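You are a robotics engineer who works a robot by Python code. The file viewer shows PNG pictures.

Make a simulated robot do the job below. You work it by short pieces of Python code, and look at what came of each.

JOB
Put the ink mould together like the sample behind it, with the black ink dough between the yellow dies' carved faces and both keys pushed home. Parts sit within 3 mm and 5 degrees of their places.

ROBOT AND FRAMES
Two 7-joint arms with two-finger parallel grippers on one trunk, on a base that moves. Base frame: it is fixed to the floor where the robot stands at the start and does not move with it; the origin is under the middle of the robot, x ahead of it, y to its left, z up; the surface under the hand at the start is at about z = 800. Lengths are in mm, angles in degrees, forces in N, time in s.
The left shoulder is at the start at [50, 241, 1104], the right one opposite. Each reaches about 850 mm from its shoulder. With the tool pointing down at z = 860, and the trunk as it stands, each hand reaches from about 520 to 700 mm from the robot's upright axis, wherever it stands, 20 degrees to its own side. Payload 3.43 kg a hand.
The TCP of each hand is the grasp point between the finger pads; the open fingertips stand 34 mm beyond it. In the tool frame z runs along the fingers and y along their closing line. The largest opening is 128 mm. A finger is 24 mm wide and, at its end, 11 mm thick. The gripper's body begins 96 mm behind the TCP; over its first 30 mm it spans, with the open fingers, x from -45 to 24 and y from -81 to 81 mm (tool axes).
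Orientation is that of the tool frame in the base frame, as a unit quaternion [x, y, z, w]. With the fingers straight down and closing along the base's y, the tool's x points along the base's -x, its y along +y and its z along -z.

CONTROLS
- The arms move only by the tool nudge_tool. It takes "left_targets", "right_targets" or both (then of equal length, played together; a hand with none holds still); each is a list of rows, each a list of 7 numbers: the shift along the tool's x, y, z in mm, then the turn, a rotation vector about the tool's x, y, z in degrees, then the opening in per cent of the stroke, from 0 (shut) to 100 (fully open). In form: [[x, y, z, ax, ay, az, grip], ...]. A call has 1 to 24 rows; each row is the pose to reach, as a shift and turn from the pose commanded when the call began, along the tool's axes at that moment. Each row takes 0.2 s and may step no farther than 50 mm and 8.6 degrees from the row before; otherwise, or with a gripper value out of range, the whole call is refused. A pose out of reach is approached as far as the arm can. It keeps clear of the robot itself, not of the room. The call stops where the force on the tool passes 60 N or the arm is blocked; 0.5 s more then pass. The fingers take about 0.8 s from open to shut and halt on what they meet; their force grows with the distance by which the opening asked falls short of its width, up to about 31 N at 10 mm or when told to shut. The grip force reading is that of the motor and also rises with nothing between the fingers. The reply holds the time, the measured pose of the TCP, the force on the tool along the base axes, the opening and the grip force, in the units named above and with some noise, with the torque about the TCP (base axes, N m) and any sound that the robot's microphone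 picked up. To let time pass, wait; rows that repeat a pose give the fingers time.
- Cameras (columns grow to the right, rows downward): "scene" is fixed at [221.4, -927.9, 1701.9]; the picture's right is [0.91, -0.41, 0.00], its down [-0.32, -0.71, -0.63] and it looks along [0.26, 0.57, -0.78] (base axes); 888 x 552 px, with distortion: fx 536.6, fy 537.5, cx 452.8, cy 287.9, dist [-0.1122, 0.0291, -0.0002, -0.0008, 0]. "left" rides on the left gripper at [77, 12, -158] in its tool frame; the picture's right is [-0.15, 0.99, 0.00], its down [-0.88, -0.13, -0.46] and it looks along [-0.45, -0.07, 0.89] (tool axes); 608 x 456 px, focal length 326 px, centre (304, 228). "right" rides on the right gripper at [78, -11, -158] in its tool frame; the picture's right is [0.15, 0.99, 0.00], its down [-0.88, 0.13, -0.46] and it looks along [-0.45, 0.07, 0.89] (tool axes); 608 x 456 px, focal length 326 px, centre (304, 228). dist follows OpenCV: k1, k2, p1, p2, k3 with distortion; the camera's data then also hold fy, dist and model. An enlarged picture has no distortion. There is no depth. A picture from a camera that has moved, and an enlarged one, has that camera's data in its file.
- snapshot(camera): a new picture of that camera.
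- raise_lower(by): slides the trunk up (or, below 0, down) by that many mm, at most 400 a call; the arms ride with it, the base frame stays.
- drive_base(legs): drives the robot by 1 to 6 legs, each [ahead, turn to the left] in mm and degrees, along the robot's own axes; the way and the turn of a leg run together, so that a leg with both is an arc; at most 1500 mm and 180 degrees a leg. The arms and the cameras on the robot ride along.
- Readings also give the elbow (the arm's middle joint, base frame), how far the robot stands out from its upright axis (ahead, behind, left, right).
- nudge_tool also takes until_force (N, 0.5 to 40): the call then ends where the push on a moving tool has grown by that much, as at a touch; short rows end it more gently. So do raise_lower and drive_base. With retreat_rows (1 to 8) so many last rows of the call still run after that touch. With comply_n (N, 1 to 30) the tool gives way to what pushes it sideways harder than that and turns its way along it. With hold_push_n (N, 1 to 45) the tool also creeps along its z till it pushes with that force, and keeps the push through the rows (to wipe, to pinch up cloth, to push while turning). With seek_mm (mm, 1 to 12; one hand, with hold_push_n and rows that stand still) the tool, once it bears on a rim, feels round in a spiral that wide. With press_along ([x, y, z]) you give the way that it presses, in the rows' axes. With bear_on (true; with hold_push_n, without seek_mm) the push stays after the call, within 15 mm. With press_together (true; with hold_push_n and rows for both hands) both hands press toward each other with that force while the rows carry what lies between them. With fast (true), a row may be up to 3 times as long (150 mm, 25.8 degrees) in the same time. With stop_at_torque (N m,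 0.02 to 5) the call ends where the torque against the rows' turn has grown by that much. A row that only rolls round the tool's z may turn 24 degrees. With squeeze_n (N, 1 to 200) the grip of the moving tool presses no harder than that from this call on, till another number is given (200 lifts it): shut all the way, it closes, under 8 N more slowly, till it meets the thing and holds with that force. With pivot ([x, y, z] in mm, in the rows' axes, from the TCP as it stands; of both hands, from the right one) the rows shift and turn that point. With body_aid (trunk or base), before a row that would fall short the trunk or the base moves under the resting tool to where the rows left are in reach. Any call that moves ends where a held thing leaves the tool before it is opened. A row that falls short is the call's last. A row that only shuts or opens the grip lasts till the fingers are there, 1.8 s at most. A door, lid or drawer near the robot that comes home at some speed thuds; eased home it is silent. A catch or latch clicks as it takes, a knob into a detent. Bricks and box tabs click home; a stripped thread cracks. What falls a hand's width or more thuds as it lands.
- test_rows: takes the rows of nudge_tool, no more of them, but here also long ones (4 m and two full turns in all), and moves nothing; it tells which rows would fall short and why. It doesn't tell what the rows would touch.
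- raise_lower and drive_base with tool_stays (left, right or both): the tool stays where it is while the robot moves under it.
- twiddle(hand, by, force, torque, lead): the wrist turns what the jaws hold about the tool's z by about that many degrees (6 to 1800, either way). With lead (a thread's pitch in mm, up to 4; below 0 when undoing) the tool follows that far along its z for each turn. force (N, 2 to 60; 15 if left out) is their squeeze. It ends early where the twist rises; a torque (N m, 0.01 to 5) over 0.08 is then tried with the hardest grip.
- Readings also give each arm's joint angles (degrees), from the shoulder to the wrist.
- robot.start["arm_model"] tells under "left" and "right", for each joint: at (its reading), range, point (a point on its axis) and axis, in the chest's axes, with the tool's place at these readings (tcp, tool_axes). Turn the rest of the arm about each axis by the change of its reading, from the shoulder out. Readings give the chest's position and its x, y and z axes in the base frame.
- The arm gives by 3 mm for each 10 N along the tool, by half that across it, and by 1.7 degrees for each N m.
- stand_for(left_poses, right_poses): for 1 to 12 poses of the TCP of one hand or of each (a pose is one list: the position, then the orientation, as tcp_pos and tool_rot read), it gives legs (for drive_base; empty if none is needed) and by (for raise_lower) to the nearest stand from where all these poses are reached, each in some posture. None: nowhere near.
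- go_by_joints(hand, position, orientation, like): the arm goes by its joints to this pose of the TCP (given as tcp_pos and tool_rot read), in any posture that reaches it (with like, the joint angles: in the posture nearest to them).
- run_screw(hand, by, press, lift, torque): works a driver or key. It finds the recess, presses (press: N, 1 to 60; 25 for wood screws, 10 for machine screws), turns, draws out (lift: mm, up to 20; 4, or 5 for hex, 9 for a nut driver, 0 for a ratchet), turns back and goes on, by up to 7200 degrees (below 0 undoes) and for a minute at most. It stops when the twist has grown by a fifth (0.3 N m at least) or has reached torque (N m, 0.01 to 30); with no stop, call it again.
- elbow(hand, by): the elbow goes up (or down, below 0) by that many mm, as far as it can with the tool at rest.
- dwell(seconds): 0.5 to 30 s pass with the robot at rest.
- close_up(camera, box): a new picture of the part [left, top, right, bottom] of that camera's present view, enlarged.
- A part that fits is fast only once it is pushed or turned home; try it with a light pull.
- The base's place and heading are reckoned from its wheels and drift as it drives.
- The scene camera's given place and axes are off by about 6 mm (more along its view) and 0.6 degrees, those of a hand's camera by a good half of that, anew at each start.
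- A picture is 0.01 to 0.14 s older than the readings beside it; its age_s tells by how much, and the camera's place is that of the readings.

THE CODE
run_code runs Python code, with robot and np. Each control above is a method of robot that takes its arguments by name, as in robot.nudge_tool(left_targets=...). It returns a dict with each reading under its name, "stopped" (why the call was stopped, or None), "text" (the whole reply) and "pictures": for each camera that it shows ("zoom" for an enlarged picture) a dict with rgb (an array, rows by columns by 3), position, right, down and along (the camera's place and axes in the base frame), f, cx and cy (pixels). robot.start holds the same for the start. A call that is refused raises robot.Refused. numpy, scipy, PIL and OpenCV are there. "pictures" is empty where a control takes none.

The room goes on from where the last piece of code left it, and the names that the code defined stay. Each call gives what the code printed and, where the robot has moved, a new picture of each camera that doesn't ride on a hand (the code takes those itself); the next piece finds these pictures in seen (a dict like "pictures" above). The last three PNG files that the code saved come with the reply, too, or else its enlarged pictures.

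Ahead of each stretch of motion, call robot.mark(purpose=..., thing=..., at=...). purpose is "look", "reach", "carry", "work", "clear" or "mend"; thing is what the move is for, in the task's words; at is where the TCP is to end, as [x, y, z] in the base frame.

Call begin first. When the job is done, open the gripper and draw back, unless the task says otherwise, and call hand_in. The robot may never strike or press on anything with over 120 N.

Request:
begin()

```text
The code runs in /workdir/runs/start0.
time: 0.0
left_tcp_pos: [434.9, -68.5, 1080.5]
left_tool_rot: [-0.002, 1.0, 0.0, -0.001]
left_wrist_force: [0.2, 0.2, -0.4]
left_moment: [-0.01, 0.01, -0.01]
left_grip_width: 128.0
left_grip_force: 0.0
left_joint angles: [116.3, -3.8, -86.1, 64.1, -66.8, 102.8, -108.3]
left_elbow: [325.9, 198.1, 1243.1]
right_tcp_pos: [264.5, -352.4, 1059.3]
right_tool_rot: [0.0, 1.0, 0.0, -0.001]
right_wrist_force: [0.5, 0.7, 0.3]
right_moment: [-0.04, 0.01, -0.02]
right_grip_width: 127.7
right_grip_force: 0.1
right_joint angles: [17.9, 110.1, 15.0, 127.1, 126.5, -102.9, 40.9]
right_elbow: [31.9, -532.2, 1214.1]
trunk travel left (down, up): [-275.0, 126.0]
robot x, y, heading: [-2.9, 0.6, -0.0]
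stands out: [480.0, 280.0, 295.0, 603.0]
chest position: [0.4, 1.1, 1104.2]
chest axes: [[1.0, 0.0, 0.0], [0.0, 1.0, 0.0], [0.0, 0.0, 1.0]]
at 0 s; pictures: scene
```

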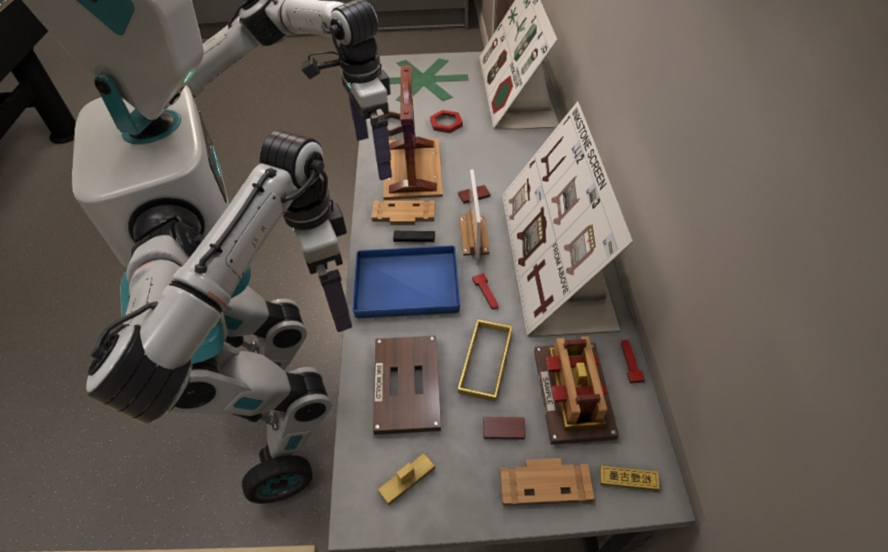

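```python
print(robot.start.keys())
print(robot.start['arm_model'])
import PIL.Image as I
def save(p,name):
    I.fromarray(np.asarray(p['rgb']).astype('uint8')).save(name)
r=robot.close_up(camera='scene',box=[500,310,680,460]); save(r['pictures']['zoom'],'a.png'); print(r['text'])
r=robot.close_up(camera='scene',box=[350,300,560,460]); save(r['pictures']['zoom'],'b.png')
r=robot.close_up(camera='scene',box=[360,400,690,540]); save(r['pictures']['zoom'],'c.png')
print({k:v for k,v in r['pictures']['zoom'].items() if k!='rgb'}, r['pictures']['zoom']['rgb'].shape)
print({k:v for k,v in robot.start['pictures']['scene'].items() if k!='rgb'})
```

```text
dict_keys(['stopped', 'text', 'time', 'left_tcp_pos', 'left_tool_rot', 'left_wrist_force', 'left_moment', 'left_grip_width', 'left_grip_force', 'left_joint angles', 'left_elbow', 'right_tcp_pos', 'right_tool_rot', 'right_wrist_force', 'right_moment', 'right_grip_width', 'right_grip_force', 'right_joint angles', 'right_elbow', 'trunk travel left (down, up)', 'robot x, y, heading', 'stands out', 'chest position', 'chest axes', 'pictures', 'arm_model'])
{'left': {'at': [116.33, -3.83, -86.09, 64.13, -66.75, 102.78, -108.32], 'range': [[-66.0, 170.0], [-23.0, 147.0], [-147.0, 147.0], [2.0, 144.0], [-164.0, 164.0], [-115.0, 115.0], [-172.0, 172.0]], 'point': [[50.0, 176.7, 0.0], [50.0, 241.1, 0.0], [133.2, 234.9, 41.2], [325.4, 200.5, 137.8], [372.0, 119.2, 166.7], [435.1, -69.4, 211.9], [435.1, -69.5, 156.9]], 'axis': [[0.0, -1.0, 0.0], [-0.4435, 0.0, 0.8963], [-0.8943, 0.0668, -0.4425], [0.4384, -0.068, -0.8962], [-0.3093, 0.9248, -0.2214], [0.9484, 0.3171, -0.0005], [0.0004, 0.0004, 1.0]], 'slides': [False, False, False, False, False, False, False], 'tcp': [435.0, -69.5, -24.1], 'tool_axes': [[-1.0, -0.0029, 0.0004], [-0.0029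, 1.0, -0.0004], [-0.0004, -0.0004, -1.0]]}, 'right': {'at': [17.9, 110.14, 15.03, 127.13, 126.54, -102.9, 40.92], 'range': [[-66.0, 170.0], [-23.0, 147.0], [-147.0, 147.0], [2.0, 144.0], [-164.0, 164.0], [-115.0, 115.0], [-172.0, 172.0]], 'point': [[50.0, -176.8, 0.0], [50.0, -241.2, 0.0], [40.2, -328.5, 30.5], [34.1, -530.4, 112.2], [113.3, -483.1, 145.2], [263.7, -352.9, 190.8], [263.7, -352.9, 135.8]], 'axis': [[0.0, -1.0, 0.0], [-0.9516, 0.0, -0.3074], [-0.1058, -0.9388, 0.3277], [-0.5254, 0.3326, 0.7831], [0.737, 0.6379, 0.2235], [0.6545, -0.7561, 0.0], [0.0002, 0.0001, -1.0]], 'slides': [False, False, False, False, False, False, False], 'tcp': [263.7, -352.9, -45.2], 'tool_axes': [[-1.0, 0.0007, -0.0002], [0.0007, 1.0, 0.0001], [0.0002, 0.0001, -1.0]]}}
3.53 times; it has an f, cx and cy of its own
{'position': array([ 221.4, -927.9, 1701.9]), 'right': array([ 0.9107, -0.413 ,  0.    ]), 'down': array([-0.3221, -0.7103, -0.6258]), 'along': array([ 0.2585,  0.57  , -0.78  ]), 'f': 1384.5, 'cx': 245.9, 'cy': -211.2, 'age_s': 0.081} (549, 888, 3)
{'position': array([ 221.4, -927.9, 1701.9]), 'right': array([ 0.9107, -0.413 ,  0.    ]), 'down': array([-0.3221, -0.7103, -0.6258]), 'along': array([ 0.2585,  0.57  , -0.78  ]), 'f': 536.6, 'cx': 452.8, 'cy': 287.9, 'fy': 537.5, 'dist': array([-0.1122,  0.0291, -0.0002, -0.0008,  0.    ]), 'model': 'radial', 'age_s': 0.081}
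at 0 s; pictures: a.png, b.png, c.png
```

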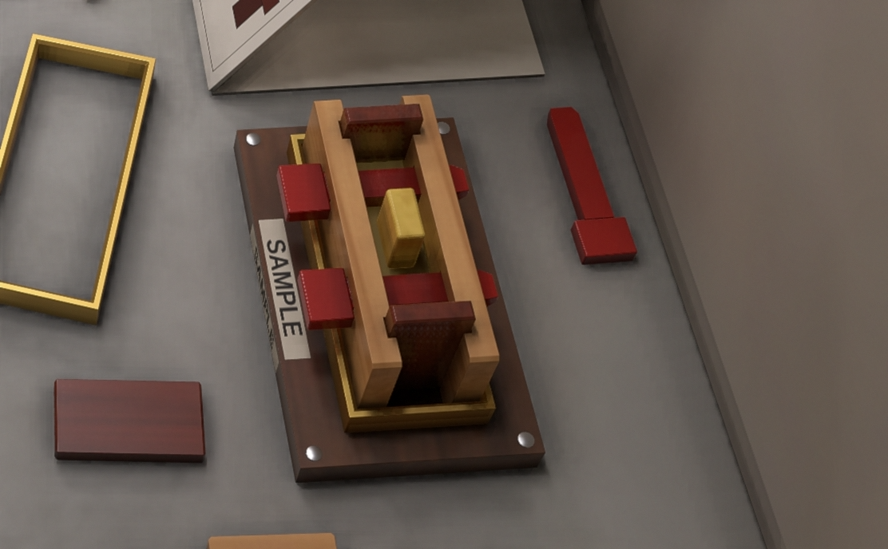

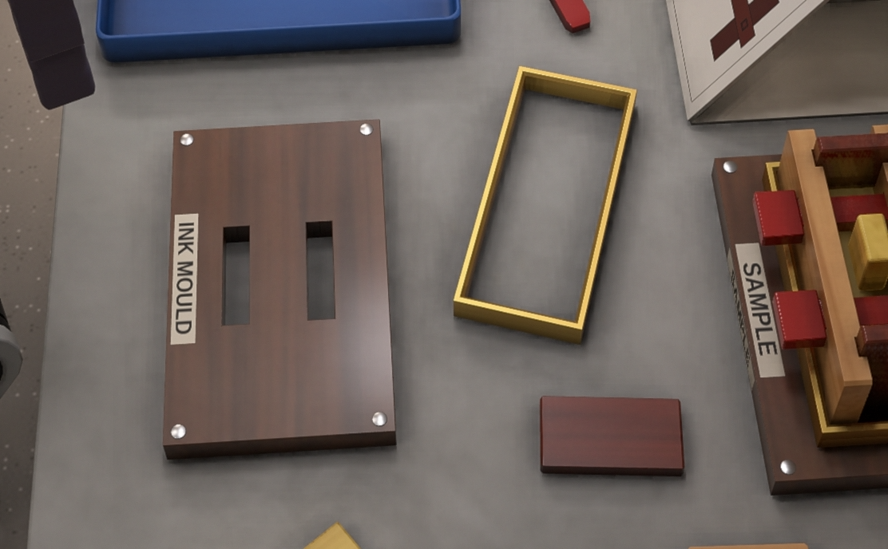

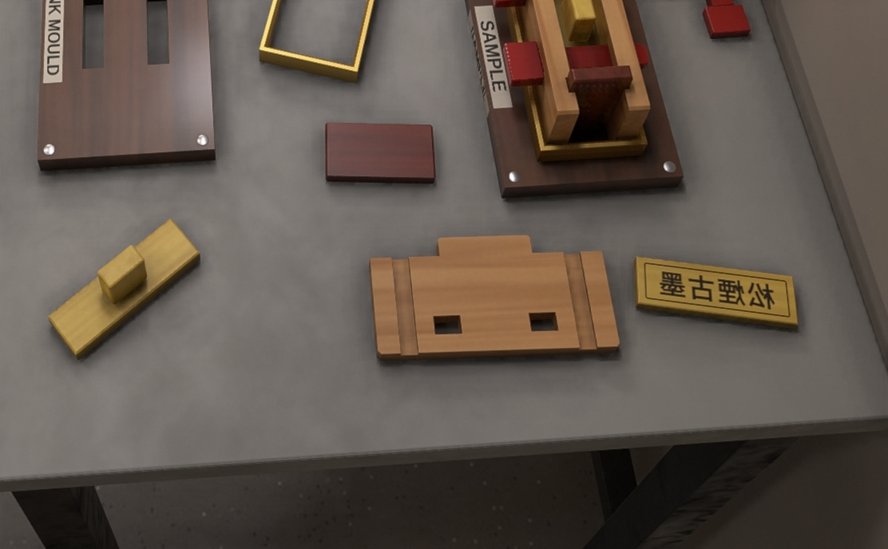

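```python
r=robot.close_up(camera='scene',box=[350,160,520,320]); save(r['pictures']['zoom'],'a.png')
r=robot.close_up(camera='scene',box=[525,330,635,445]); save(r['pictures']['zoom'],'b.png')
r=robot.close_up(camera='scene',box=[360,0,640,250]); save(r['pictures']['zoom'],'c.png')
```

```text
at 0 s; pictures: a.png, b.png, c.png
```

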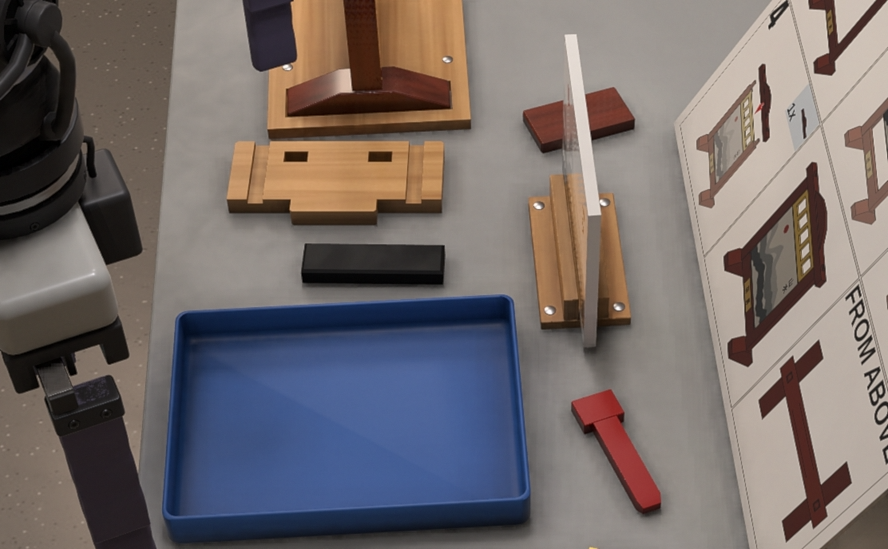

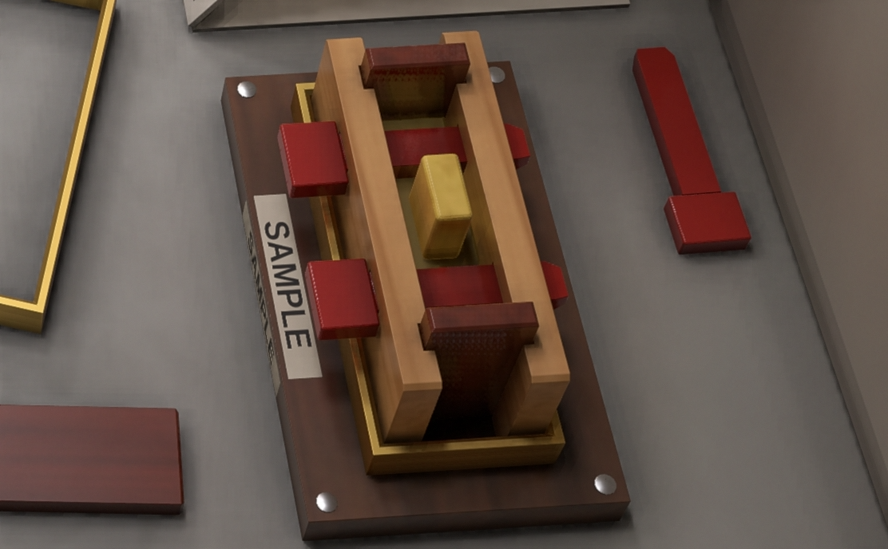

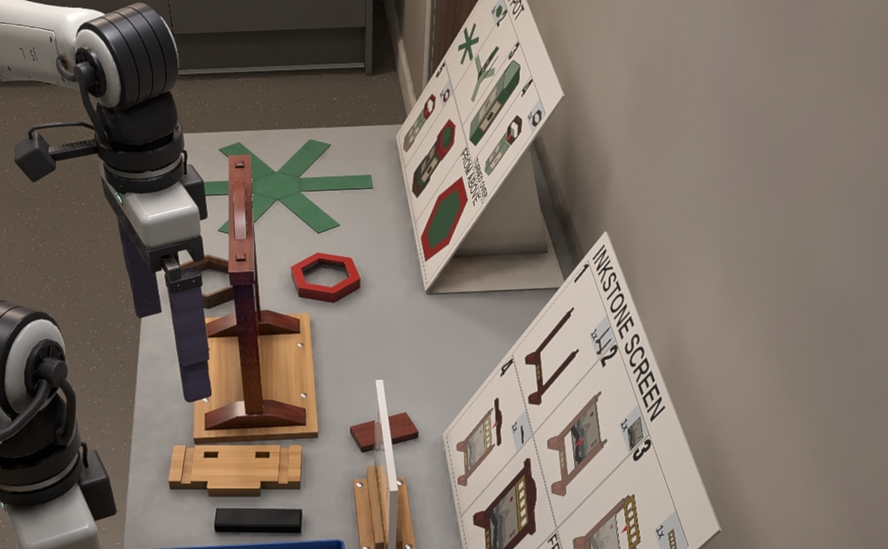

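```python
import cv2
from scipy.spatial.transform import Rotation as Rot
def ray(p,u,v):
    if 'dist' in p and p.get('dist') is not None and np.any(p['dist']):
        K=np.array([[p['f'],0,p['cx']],[0,p.get('fy',p['f']),p['cy']],[0,0,1]])
        x,y=cv2.undistortPoints(np.array([[[u,v]]],float),K,np.array(p['dist'],float))[0,0]
    else:
        x=(u-p['cx'])/p['f']; y=(v-p['cy'])/p.get('fy',p['f'])
    d=x*np.array(p['right'])+y*np.array(p['down'])+np.array(p['along'])
    return np.array(p['position'],float),d/np.linalg.norm(d)
def onz(p,u,v,z):
    o,d=ray(p,u,v); return o+d*(z-o[2])/d[2]
def proj(p,P):
    P=np.atleast_2d(np.array(P,float))-np.array(p['position'])
    x=P@np.array(p['right']);y=P@np.array(p['down']);z=P@np.array(p['along'])
    x=x/z;y=y/z
    if 'dist' in p and p.get('dist') is not None:
        k1,k2,p1,p2,k3=p['dist']; r2=x*x+y*y; q=1+k1*r2+k2*r2**2+k3*r2**3
        x,y=x*q+2*p1*x*y+p2*(r2+2*x*x), y*q+p1*(r2+2*y*y)+2*p2*x*y
    return np.stack([p['f']*x+p['cx'],p.get('fy',p['f'])*y+p['cy']],1)
S0=robot.start['pictures']['scene']
for n,(u,v) in dict(c1=(329,549),c2=(694,521),e1=(350,230),e2=(480,52)).items(): print(n,onz(S0,u,v,800).round(1))
L0=robot.snapshot(camera='left')['pictures']['left']; R0=robot.snapshot(camera='right')['pictures']['right']
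save(L0,'a.png');save(R0,'b.png')
print({k:v for k,v in L0.items() if k!='rgb'});print({k:v for k,v in R0.items() if k!='rgb'})
xs=np.arange(100,1100,1.0); ys=np.arange(300,-1000,-1.0)
X,Y=np.meshgrid(xs,ys)
uv=proj(S0,np.stack([X.ravel(),Y.ravel(),np.full(X.size,800.)],1)).astype('float32')
im=cv2.remap(S0['rgb'],uv[:,0].reshape(X.shape),uv[:,1].reshape(X.shape),cv2.INTER_CUBIC)
for x in range(100,1100,100): cv2.line(im,(x-100,0),(x-100,1300),(255,255,255),1); cv2.putText(im,str(x),(x-98,12),0,0.4,(255,255,0))
for y in range(300,-1000,-100): cv2.line(im,(0,300-y),(1000,300-y),(255,255,255),1); cv2.putText(im,str(y),(2,298-y),0,0.4,(255,255,0))
I.fromarray(im).save('c.png')
```

```text
c1 [ 122.6 -670.7  800. ]
c2 [ 679.8 -882.4  800. ]
e1 [370.9  -8.1 800. ]
e2 [1034.8  638.3  800. ]
{'position': array([ 357.3,  -58.6, 1238.9]), 'right': array([ 0.1439,  0.9896, -0.0013]), 'down': array([ 0.8817, -0.1276,  0.4543]), 'along': array([ 0.4494, -0.0665, -0.8909]), 'f': 325.6, 'cx': 304.0, 'cy': 228.0, 'age_s': 0.076}
{'position': array([ 186.3, -364.1, 1217. ]), 'right': array([-1.440e-01,  9.895e-01,  5.000e-04]), 'down': array([0.8803, 0.1278, 0.4569]), 'along': array([ 0.452 ,  0.0662, -0.8895]), 'f': 325.6, 'cx': 304.0, 'cy': 228.0, 'age_s': 0.071}
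at 0 s; pictures: a.png, b.png, c.png
```

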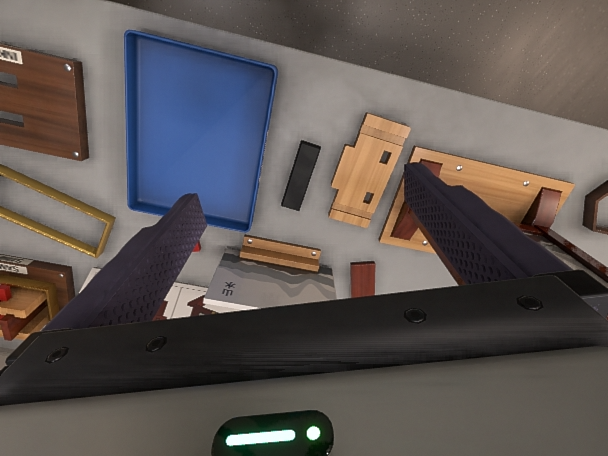

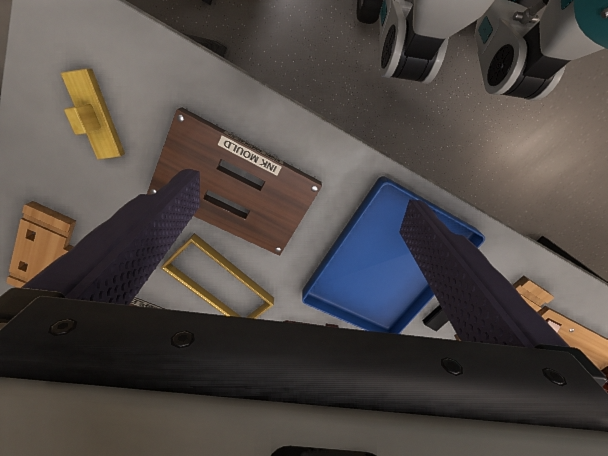

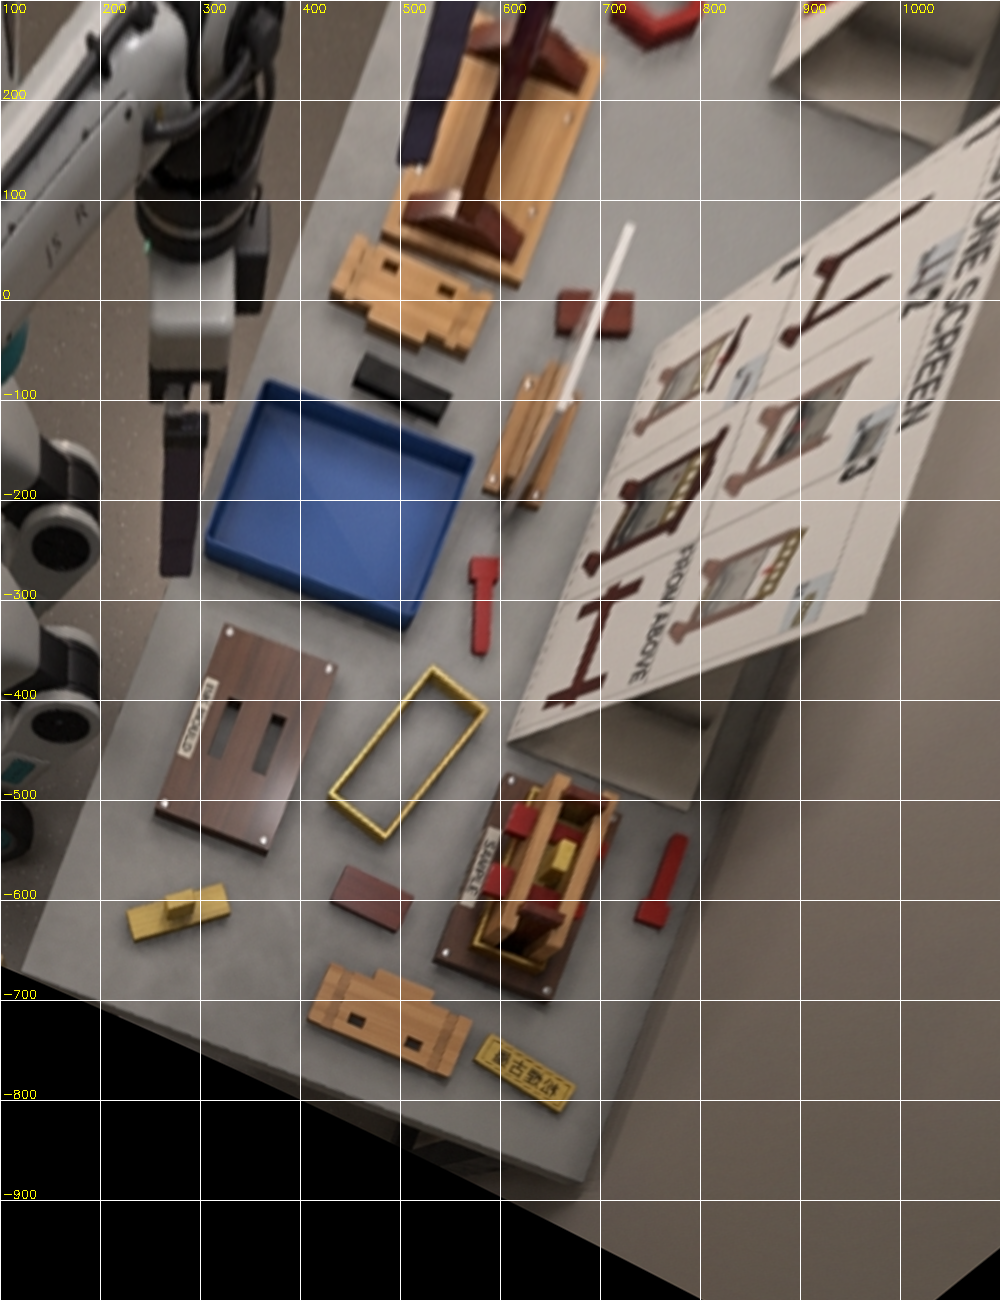

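```python
Z={}
def zoom(cam,box,name,fn=None):
    p=robot.close_up(camera=cam,box=box)['pictures']['zoom']; Z[name]=p
    save(p,fn or name+'.png'); return p
zoom('left',[270,105,430,235],'L_sideB')
zoom('right',[135,95,335,260],'R_base')
zoom('right',[20,60,160,170],'R_topdie')
for k in Z: print(k,Z[k]['rgb'].shape,Z[k]['f'])
```

```text
L_sideB (456, 608, 3) 1142.0
R_base (456, 608, 3) 899.7
R_topdie (456, 608, 3) 1349.6
at 0 s; pictures: L_sideB.png, R_base.png, R_topdie.png
```

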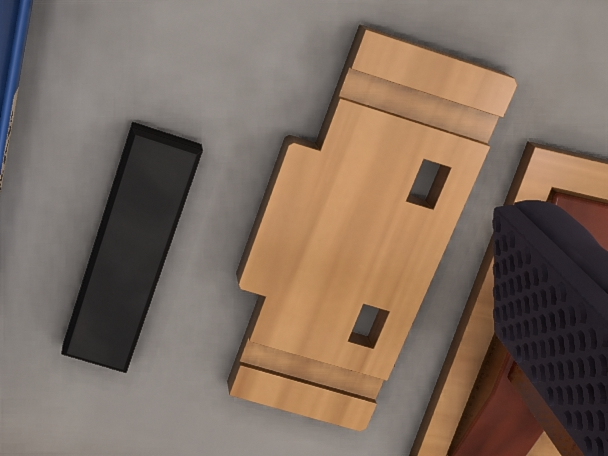

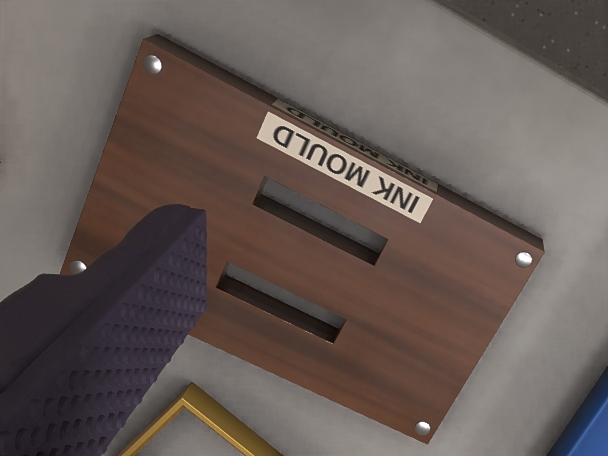

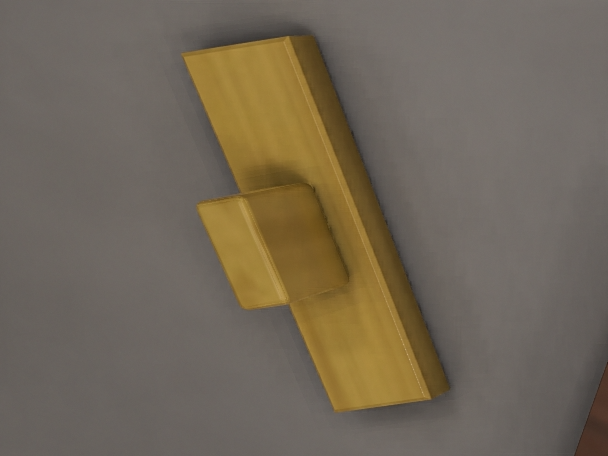

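```python
zoom('scene',[325,330,490,436],'S_base')
zoom('scene',[480,440,628,532],'S_sideA')
zoom('scene',[355,172,503,264],'S_sideB')
for k in Z: print(k,Z[k]['rgb'].shape,Z[k]['f'])
```

```text
L_sideB (456, 608, 3) 1142.0
R_base (456, 608, 3) 899.7
R_topdie (456, 608, 3) 1349.6
S_base (549, 888, 3) 2731.6
S_sideA (549, 888, 3) 2969.4
S_sideB (549, 888, 3) 3178.4
at 0 s; pictures: S_base.png, S_sideA.png, S_sideB.png
```

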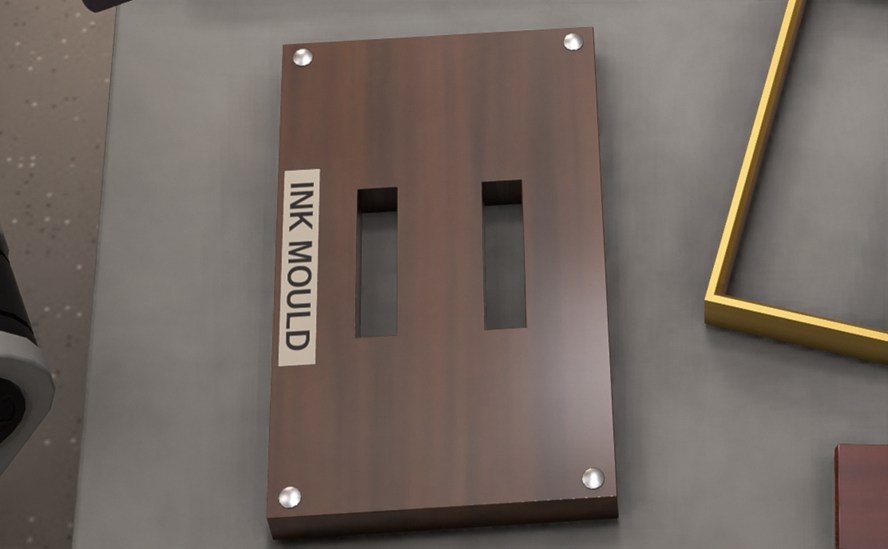

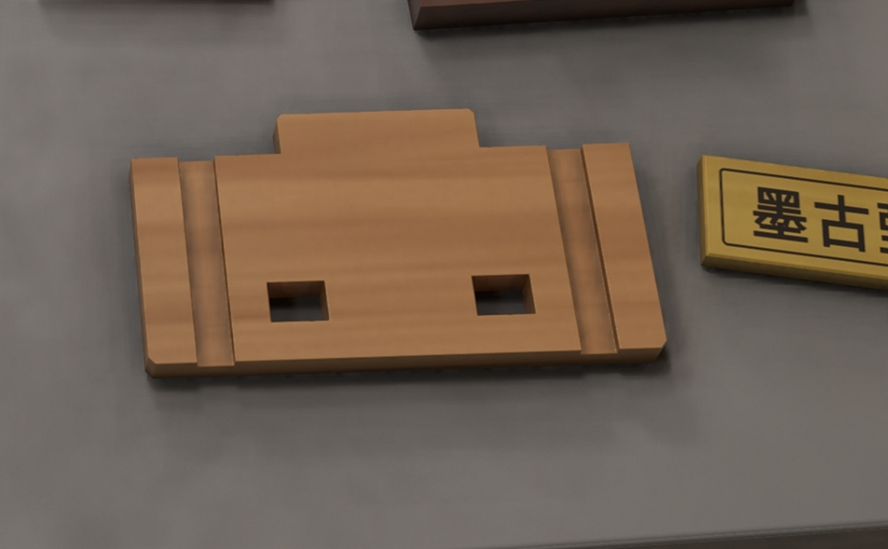

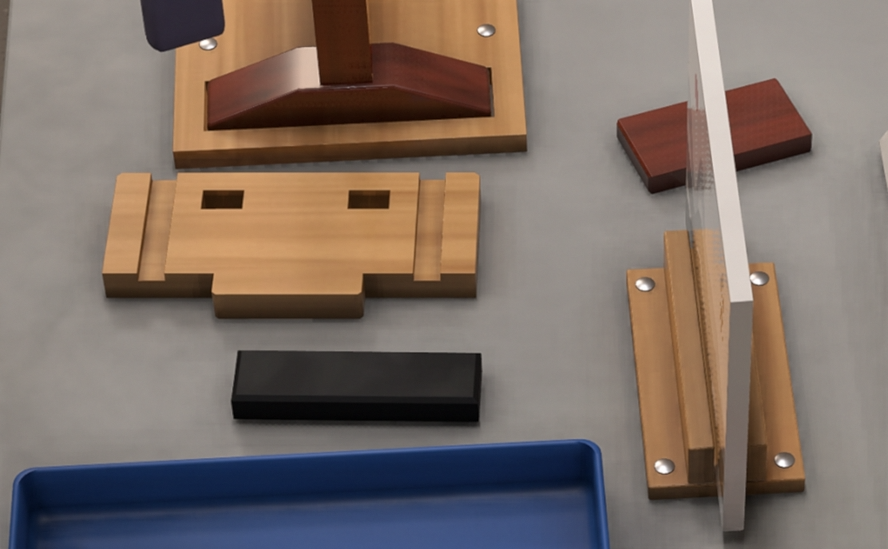

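```python
def tri(obs):
    A=np.zeros((3,3));b=np.zeros(3);rs=[]
    for p,u,v in obs:
        o,d=ray(p,u,v);M=np.eye(3)-np.outer(d,d);A+=M;b+=M@o;rs.append((o,M))
    X=np.linalg.solve(A,b); return X,[np.linalg.norm(M@(X-o)) for o,M in rs]
np.set_printoptions(precision=1,suppress=True,linewidth=150)
sb,rb=Z['S_base'],Z['R_base']
for a,b in [((267,517),(143,41)),((283,45),(544,251)),((593,27),(428,443)),((357,189),(388,239)),((397,187),(376,265)),((397,336),(253,204)),((355,337),(265,176)),((482,181),(347,319)),((522,180),(334,343)),((527,327),(217,288)),((485,329),(228,262))]:
    X,e=tri([(sb,*a),(rb,*b)]); print(X,np.array(e),onz(sb,*a,815),onz(rb,*b,815))
s2,l2=Z['S_sideB'],Z['L_sideB']
print()
for a,b in [((103,274),(365,28)),((476,273),(238,394)),((203,191),(451,166)),((389,191),(374,348)),((212,274),(321,149)),((364,274),(265,296))]:
    X,e=tri([(s2,*a),(l2,*b)]); print(X,np.array(e),onz(s2,*a,814),onz(l2,*b,814))
zoom('scene',[440,305,588,405],'S_hoop')
zoom('scene',[570,435,700,520],'S_die')
zoom('scene',[365,430,530,520],'S_top')
```

```text
[ 257.5 -508.2  803.5] [2.8 2.8] [ 254.3 -514.2  815. ] [ 258.2 -503.9  815. ]
[ 328.5 -319.7  797.3] [3.8 3.8] [ 323.  -333.8  815. ] [ 326.1 -320.1  815. ]
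[ 442.5 -364.6  802.8] [4.6 4.6] [ 435.5 -375.7  815. ] [ 439.6 -362.4  815. ]
[ 332.2 -395.5  800.8] [3.7 3.7] [ 327.  -405.7  815. ] [ 330.8 -393.3  815. ]
[ 346.5 -400.3  800. ] [3.9 3.9] [ 340.9 -411.1  815. ] [ 344.5 -397.8  815. ]
[ 324.  -460.1  801.6] [3.5 3.5] [ 319.2 -468.5  815. ] [ 322.9 -456.2  815. ]
[ 309.7 -454.6  802.1] [3.3 3.3] [ 305.3 -462.6  815. ] [ 309.  -451.1  815. ]
[ 376.4 -412.2  802.3] [4. 4.] [ 370.6 -421.8  815. ] [ 374.5 -409.5  815. ]
[ 390.5 -417.9  802.4] [4.2 4.2] [ 384.4 -427.5  815. ] [ 388.5 -414.9  815. ]
[ 368.5 -476.6  803.2] [3.9 3.9] [ 362.9 -484.4  815. ] [ 367.2 -472.4  815. ]
[ 354.1 -471.2  803.3] [3.7 3.7] [ 348.9 -478.9  815. ] [ 353.1 -467.3  815. ]

[429.4  13.2 797. ] [2.3 2.3] [427.8  -4.3 814. ] [424.4  10.6 814. ]
[569.9 -48.6 796.1] [1. 1.] [564.  -65.4 814. ] [560.2 -49.1 814. ]
[484.7  43.8 796.1] [1.5 1.5] [481.1  25.1 814. ] [478.1  39.6 814. ]
[555.7   9.9 797.9] [0.7 0.7] [550.5  -6.4 814. ] [547.7   7.3 814. ]
[470.5  -6.  797.6] [1.5 1.5] [467.6 -22.3 814. ] [464.8  -7.9 814. ]
[526.6 -33.  798.9] [1.4 1.4] [523.  -47.5 814. ] [519.3 -34.  814. ]
at 0 s; pictures: S_hoop.png, S_die.png, S_top.png
```

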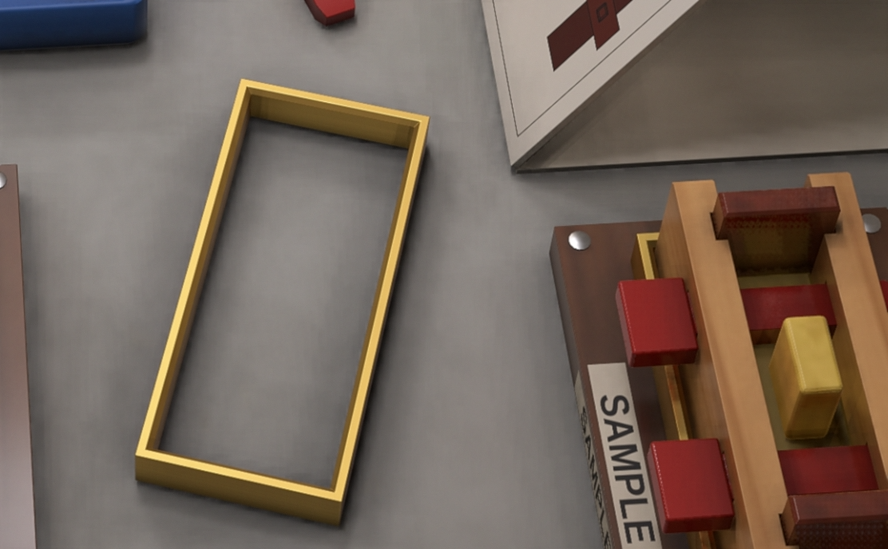

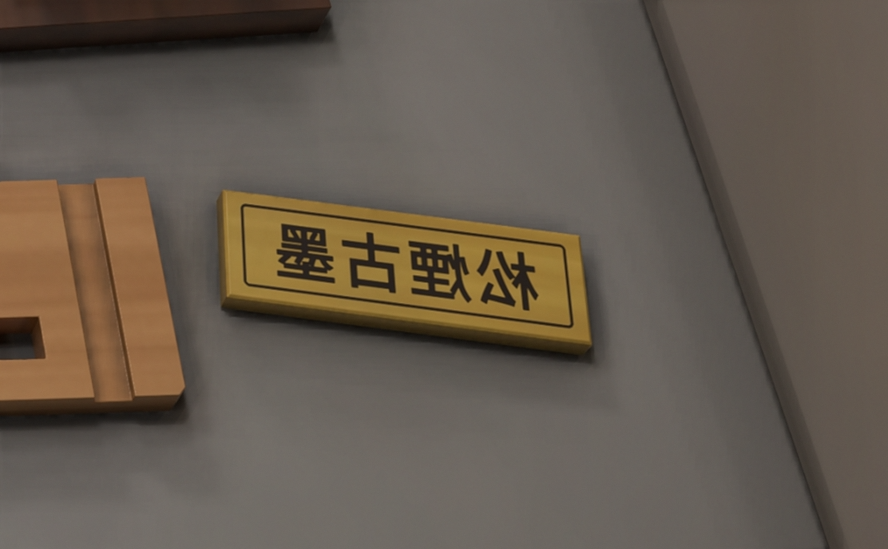

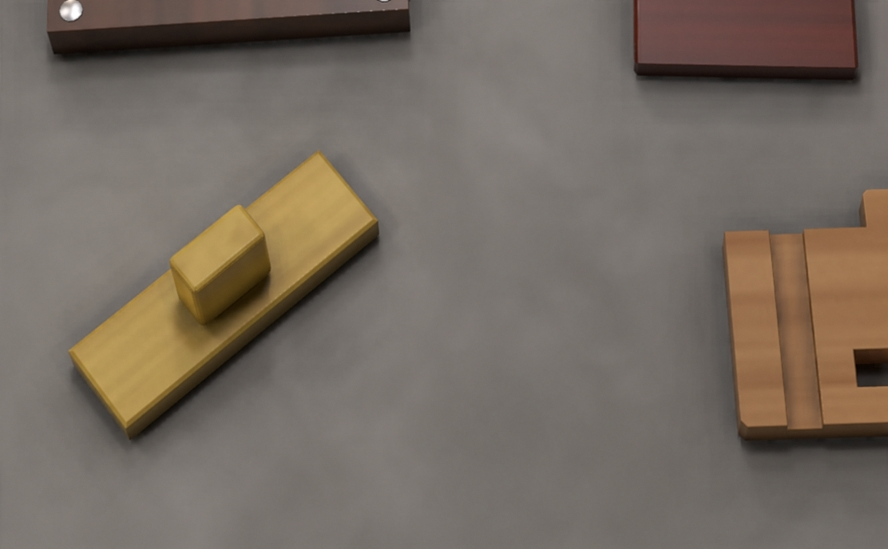

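```python
def height(p,bot,top,z0=800):
    B=onz(p,*bot,z0); o,d=ray(p,*top)
    t=np.dot(B[:2]-o[:2],d[:2])/np.dot(d[:2],d[:2]); return round(float((o+t*d)[2]-z0),1)
def poly(p,pts,z):
    P=np.array([onz(p,*q,z) for q in pts]); 
    return P[:,:2], np.linalg.norm(np.roll(P,-1,0)-P,axis=1), P.mean(0)
print('base h',height(sb,(618,518),(616,496)),height(sb,(272,539),(267,517)))
print('sideB h',height(s2,(106,297),(103,274)),height(s2,(476,297),(476,273)))
print('dough h',height(s2,(479,421),(480,399)))
sh=Z['S_hoop'];sd=Z['S_die'];st=Z['S_top'];sa=Z['S_sideA']
print('hoop h',height(sh,(340,524),(343,500)),height(sh,(136,479),(136,454)))
print('hoop out',*poly(sh,[(242,79),(430,117),(343,500),(136,454)],816))
print('hoop in',*poly(sh,[(250,88),(417,122),(334,491),(149,449)],816))
print('die h',height(sd,(590,355),(591,344)))
print('die',*poly(sd,[(222,190),(581,235),(591,344),(225,297)],808))
print('top h',height(st,(130,438),(127,424)),height(st,(378,234),(377,220)))
print('top',*poly(st,[(69,351),(319,151),(377,220),(127,424)],810))
print('knob h',height(st,(204,323),(194,291),810))
print('knob',*poly(st,[(169,259),(241,204),(265,233),(194,291)],834))
print('end h',height(st,(856,77),(857,66)))
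print('end2 h',height(s2,(650,193),(649,176)))
print('end2',*poly(s2,[(617,119),(778,79),(812,134),(649,176)],810))
print('dough',*poly(s2,[(237,351),(481,353),(480,399),(231,398)],814))
U=np.array([np.cos(np.radians(-20.5)),np.sin(np.radians(-20.5))])
pts=dict(tl=(132,158),g1=(177,157),g2=(215,156),t1=(280,153),t1b=(278,115),t2b=(473,109),t2=(479,147),g3=(546,146),g4=(583,144),tr=(629,143),br=(666,347),g4b=(618,349),g3b=(581,351),g2b=(236,361),g1b=(196,363),bl=(148,364),h1=(267,283),h2=(325,281),h3=(329,320),h4=(271,322),k1=(471,276),k2=(529,274),k3=(535,313),k4=(477,315))
PA={k:onz(sa,*v,814)[:2] for k,v in pts.items()}
ex=PA['tr']-PA['tl'];ex/=np.linalg.norm(ex);ey=np.array([ex[1],-ex[0]]);c=(PA['tr']+PA['tl'])/2
print(c,np.degrees(np.arctan2(ex[1],ex[0])))
for k,v in PA.items(): print(k,np.array([(v-c)@ex,(v-c)@ey]))
zoom('scene',[520,325,668,450],'S_sample')
zoom('scene',[420,250,568,342],'S_key1')
zoom('left',[0,30,160,170],'L_base')
```

```text
base h 18.2 18.0
sideB h 12.7 13.3
dough h 12.3
hoop h 17.4 17.9
hoop out [[ 526.8 -376. ]
 [ 582.4 -420. ]
 [ 481.7 -545.3]
 [ 425.6 -501.1]] [ 71.  160.8  71.4 160.9] [ 504.1 -460.6  816. ]
hoop in [[ 527.7 -380.9]
 [ 577.  -420. ]
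 [ 480.5 -541.1]
 [ 430.4 -501.2]] [ 63.  154.9  64.  154.7] [ 503.9 -460.8  816. ]
die h 5.4
die [[ 587.6 -735.3]
 [ 672.9 -788.1]
 [ 656.1 -813.7]
 [ 571.  -761. ]] [100.3  30.6 100.1  30.5] [ 621.9 -774.5  808. ]
top h 13.5 12.4
top [[ 226.2 -614.5]
 [ 321.2 -587.6]
 [ 329.5 -616.2]
 [ 235.1 -642.6]] [98.8 29.7 98.  29.4] [ 278.  -615.2  810. ]
knob h 29.7
knob [[ 263.4 -609.3]
 [ 289.9 -602.4]
 [ 293.3 -614. ]
 [ 266.9 -621.6]] [27.4 12.1 27.5 12.9] [ 278.4 -611.8  834. ]
end h 8.6
end2 h 9.4
end2 [[656.1  -0.7]
 [729.1  -5.8]
 [726.5 -43. ]
 [653.3 -38.2]] [73.2 37.2 73.3 37.6] [691.2 -21.9 810. ]
dough [[ 461.5  -67.1]
 [ 548.2 -107.5]
 [ 538.  -130.3]
 [ 450.5  -90. ]] [95.6 24.9 96.3 25.5] [499.5 -98.7 814. ]
[ 497.8 -695.5] -22.654697463557465
tl [-75.3  -0. ]
g1 [-61.7   0.1]
g2 [-50.2   0.2]
t1 [-30.5  -0.2]
t1b [-29.8 -11.8]
t2b [ 29.8 -11.9]
t2 [29.8 -0.2]
g3 [50.1  0.2]
g4 [61.3 -0.1]
tr [75.3 -0. ]
br [74.6 59.8]
g4b [60.6 59.9]
g3b [49.8 60.1]
g2b [-50.4  59.9]
g1b [-62.   60.1]
bl [-75.9  60. ]
h1 [-38.9  38.1]
h2 [-21.8  38.1]
h3 [-22.   49.2]
h4 [-39.   49.3]
k1 [21.3 37.9]
k2 [38.4 37.9]
k3 [38.3 49.1]
k4 [21.3 49.1]
at 0 s; pictures: S_sample.png, S_key1.png, L_base.png
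```

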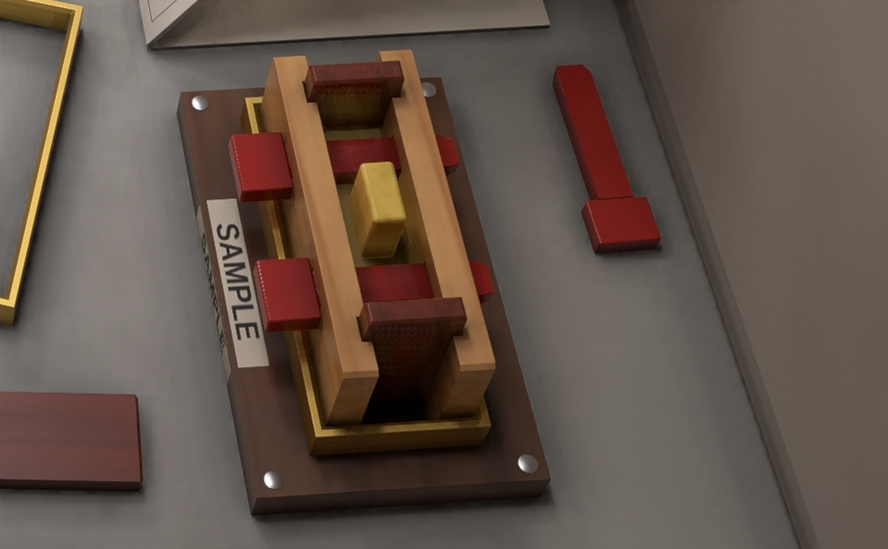

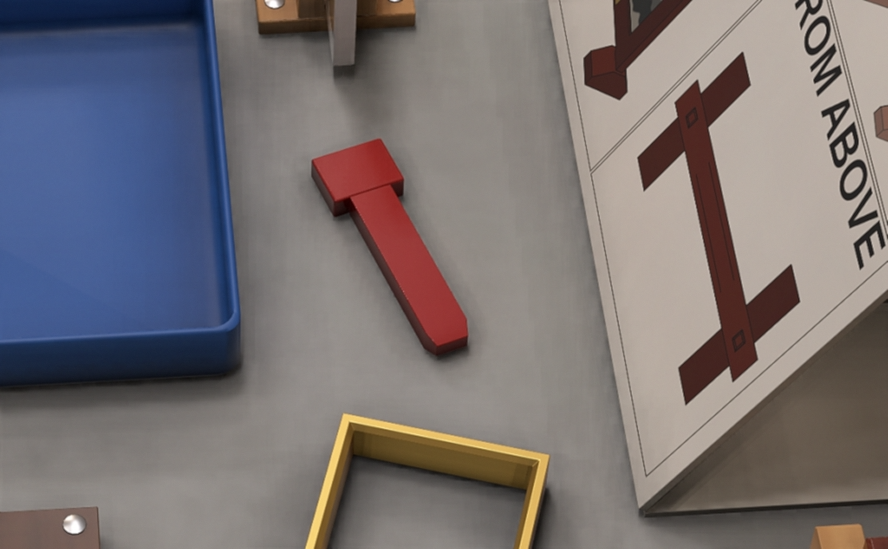

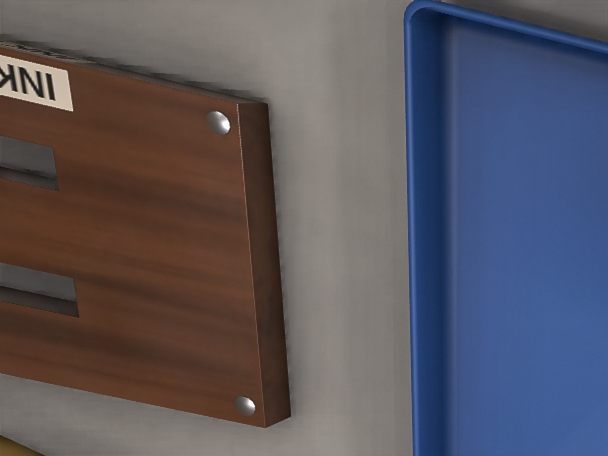

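```python
lb=Z['L_base']
for a,b in [((544,251),(238,104)),((428,443),(265,427)),((376,265),(59,190)),((334,343),(79,317)),((524,259),(218,122)),((423,428),(246,406))]:
    X,e=tri([(rb,*a),(lb,*b)]); print(X,np.array(e))
print('base h L',height(lb,(267,104),(238,104)),height(lb,(290,416),(265,427)))
sk=Z['S_key1'];ss=Z['S_sample']
print('key head h',height(sk,(335,216),(333,202)),height(sk,(403,192),(403,178)),'tip',height(sk,(437,355),(436,345)))
print('key head',*poly(sk,[(311,160),(381,139),(403,178),(333,202)],812))
print('key shank',*poly(sk,[(352,199),(391,187),(467,320),(467,336),(436,345),(424,332)],810))
print('key2 head',*poly(ss,[(588,201),(647,197),(660,241),(600,245)],812))
print('key2 shank',*poly(ss,[(558,66),(586,65),(594,75),(633,196),(597,198),(556,77)],810))
print('sample base',*poly(ss,[(180,93),(441,78),(550,479),(252,499)],818))
print('sample side top', *poly(ss,[(273,57),(306,56),(377,372),(341,373)],878))
print('sample side top2', *poly(ss,[(379,51),(412,50),(494,363),(459,365)],878))
print('sample end top', *poly(ss,[(368,302),(462,298),(466,317),(371,321)],891))
print('sample end top2', *poly(ss,[(311,65),(400,61),(403,77),(314,82)],891))
print('sample key', *poly(ss,[(233,134),(283,132),(291,190),(243,192)],868))
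print('sample key', *poly(ss,[(258,260),(310,258),(320,320),(269,323)],868))
print('sample knob', *poly(ss,[(360,164),(394,162),(406,219),(371,222)],880))
print('sample hoop', *poly(ss,[(245,97),(490,425),(313,435)],836))
zoom('scene',[540,335,610,390],'S_sample1')
zoom('scene',[545,380,625,440],'S_sample2')
zoom('scene',[600,330,665,390],'S_key2')
```

```text
[ 321.1 -320.1  824. ] [2.1 2.1]
[ 430.4 -361.5  826. ] [2.2 2.2]
[ 338.1 -395.7  826. ] [2.3 2.3]
[ 380.5 -412.2  826.1] [2.4 2.4]
[ 325.6 -328.7  825.7] [2.2 2.2]
[ 421.5 -364.8  826.5] [2.4 2.4]
base h L 16.9 17.1
key head h 8.0 8.0 tip 5.8
key head [[ 566.9 -266.7]
 [ 594.6 -268.3]
 [ 593.6 -288.2]
 [ 565.6 -287.8]] [27.7 19.9 28.  21.1] [ 580.2 -277.7  812. ]
key shank [[ 573.2 -287.9]
 [ 588.6 -288.7]
 [ 585.8 -353.7]
 [ 582.6 -359.9]
 [ 570.9 -358.9]
 [ 569.7 -352.2]] [15.4 65.1  7.  11.7  6.9 64.4] [ 578.5 -333.6  810. ]
key2 head [[ 738.6 -603.1]
 [ 763.8 -612.3]
 [ 755.4 -632.7]
 [ 730.2 -623.4]] [26.8 22.1 26.9 22. ] [ 747.  -617.9  812. ]
key2 shank [[ 770.2 -537.6]
 [ 782.4 -542.5]
 [ 782.4 -548.6]
 [ 759.6 -608.6]
 [ 744.4 -602.8]
 [ 765.7 -542.2]] [13.2  6.1 64.2 16.3 64.2  6.4] [ 767.4 -563.7  810. ]
sample base [[ 599.  -481.8]
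 [ 712.4 -524.3]
 [ 643.5 -705. ]
 [ 528.8 -662.3]] [121.  193.4 122.4 193.6] [ 620.9 -593.4  818. ]
sample side top [[ 619.1 -512.7]
 [ 632.3 -518.2]
 [ 579.3 -655.9]
 [ 566.2 -650.4]] [ 14.3 147.6  14.1 147.5] [ 599.2 -584.3  878. ]
sample side top2 [[ 662.5 -529. ]
 [ 675.7 -534.5]
 [ 623.1 -671.6]
 [ 610.1 -666.6]] [ 14.4 146.9  13.9 147.2] [ 642.9 -600.4  878. ]
sample end top [[ 586.7 -633.5]
 [ 621.4 -647.3]
 [ 618.1 -654.8]
 [ 583.3 -640.9]] [37.3  8.2 37.5  8.2] [ 602.4 -644.1  891. ]
sample end top2 [[ 625.4 -529.4]
 [ 660.8 -543.3]
 [ 657.5 -550.6]
 [ 622.  -537.2]] [38.1  8.  38.   8.5] [ 641.4 -540.1  891. ]
sample key [[ 587.9 -534.3]
 [ 607.9 -542.2]
 [ 596.1 -567.9]
 [ 577.3 -560.4]] [21.4 28.2 20.2 28.2] [ 592.3 -551.2  868. ]
sample key [[ 566.5 -590.4]
 [ 586.3 -598.4]
 [ 575.1 -623.9]
 [ 555.8 -616.6]] [21.4 27.9 20.7 28.3] [ 570.9 -607.4  868. ]
sample knob [[ 623.3 -574.3]
 [ 636.7 -579.4]
 [ 626.3 -604.1]
 [ 612.5 -599.4]] [14.3 26.9 14.6 27.3] [ 624.7 -589.3  880. ]
sample hoop [[ 616.8 -504.8]
 [ 626.4 -680.6]
 [ 558.9 -654.7]] [176.1  72.3 160.7] [ 600.7 -613.3  836. ]
at 0 s; pictures: S_sample1.png, S_sample2.png, S_key2.png
```

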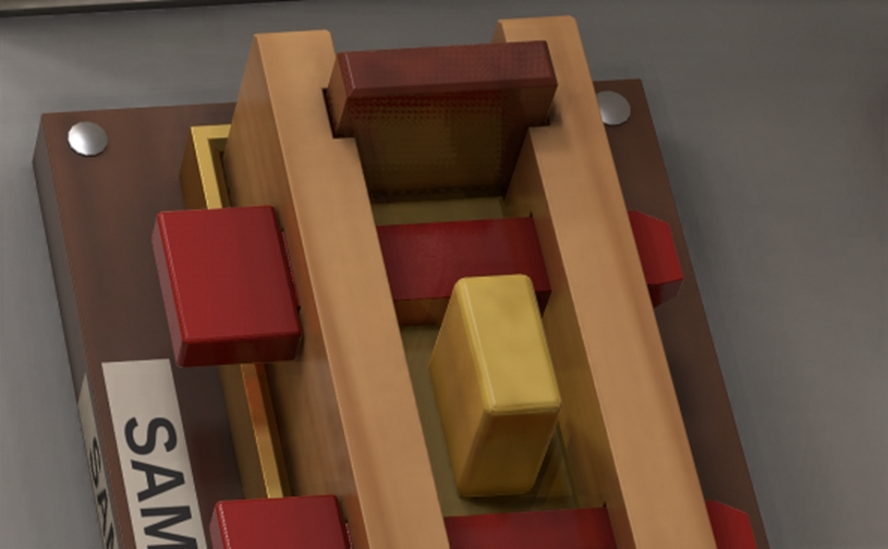

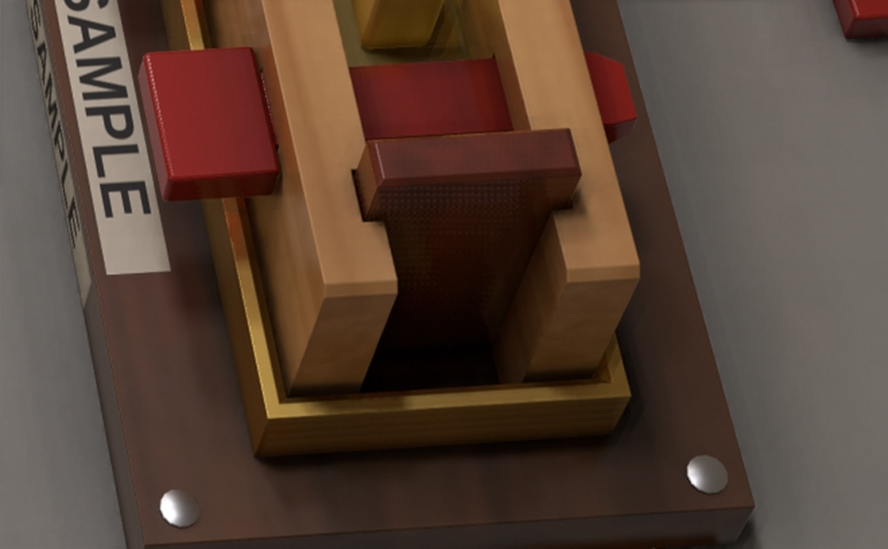

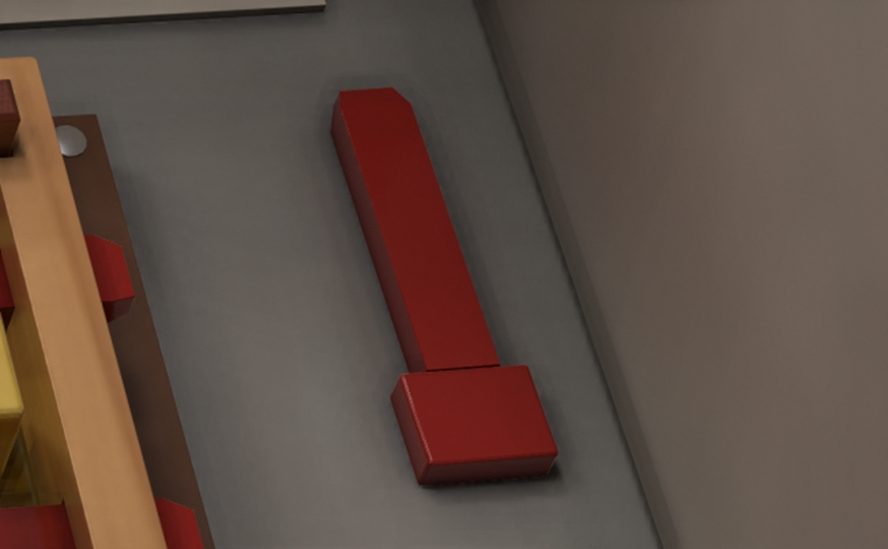

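```python
zoom('scene',[60,200,420,552],'S_robot')
zoom('scene',[560,380,888,552],'S_wall')
zoom('right',[100,0,608,260],'R_robot')
def uv(P): 
    P=np.array(P,float); a=np.radians(-20.5); return np.array([P[0]*np.cos(a)+P[1]*np.sin(a),-P[0]*np.sin(a)+P[1]*np.cos(a),*P[2:]])
for q in [(703,545),(660,420),(620,310),(483,35),(478,5)]:
    print(q,[uv(onz(S0,*q,z)) for z in (0,100,800)])
print('wheel',onz(S0,278,480,100))
```

```text
(703, 545) [array([1318.2, -481.5,    0. ]), array([1272. , -499.7,  100. ]), array([ 948.8, -627.3,  800. ])]
(660, 420) [array([1302.1,  -62.7,    0. ]), array([1256.9, -105.5,  100. ]), array([ 940.3, -405.3,  800. ])]
(620, 310) [array([1281.7,  413.2,    0. ]), array([1237.6,  342.5,  100. ]), array([ 929.4, -153.1,  800. ])]
(483, 35) [array([ 980.2, 2753.4,    0. ]), array([ 953.9, 2545.1,  100. ]), array([ 769.7, 1087. ,  800. ])]
(478, 5) [array([ 995.6, 3242.5,    0. ]), array([ 968.4, 3005.5,  100. ]), array([ 777.8, 1346.2,  800. ])]
wheel [ -38.6 -217.9  100. ]
at 0 s; pictures: S_robot.png, S_wall.png, R_robot.png
```

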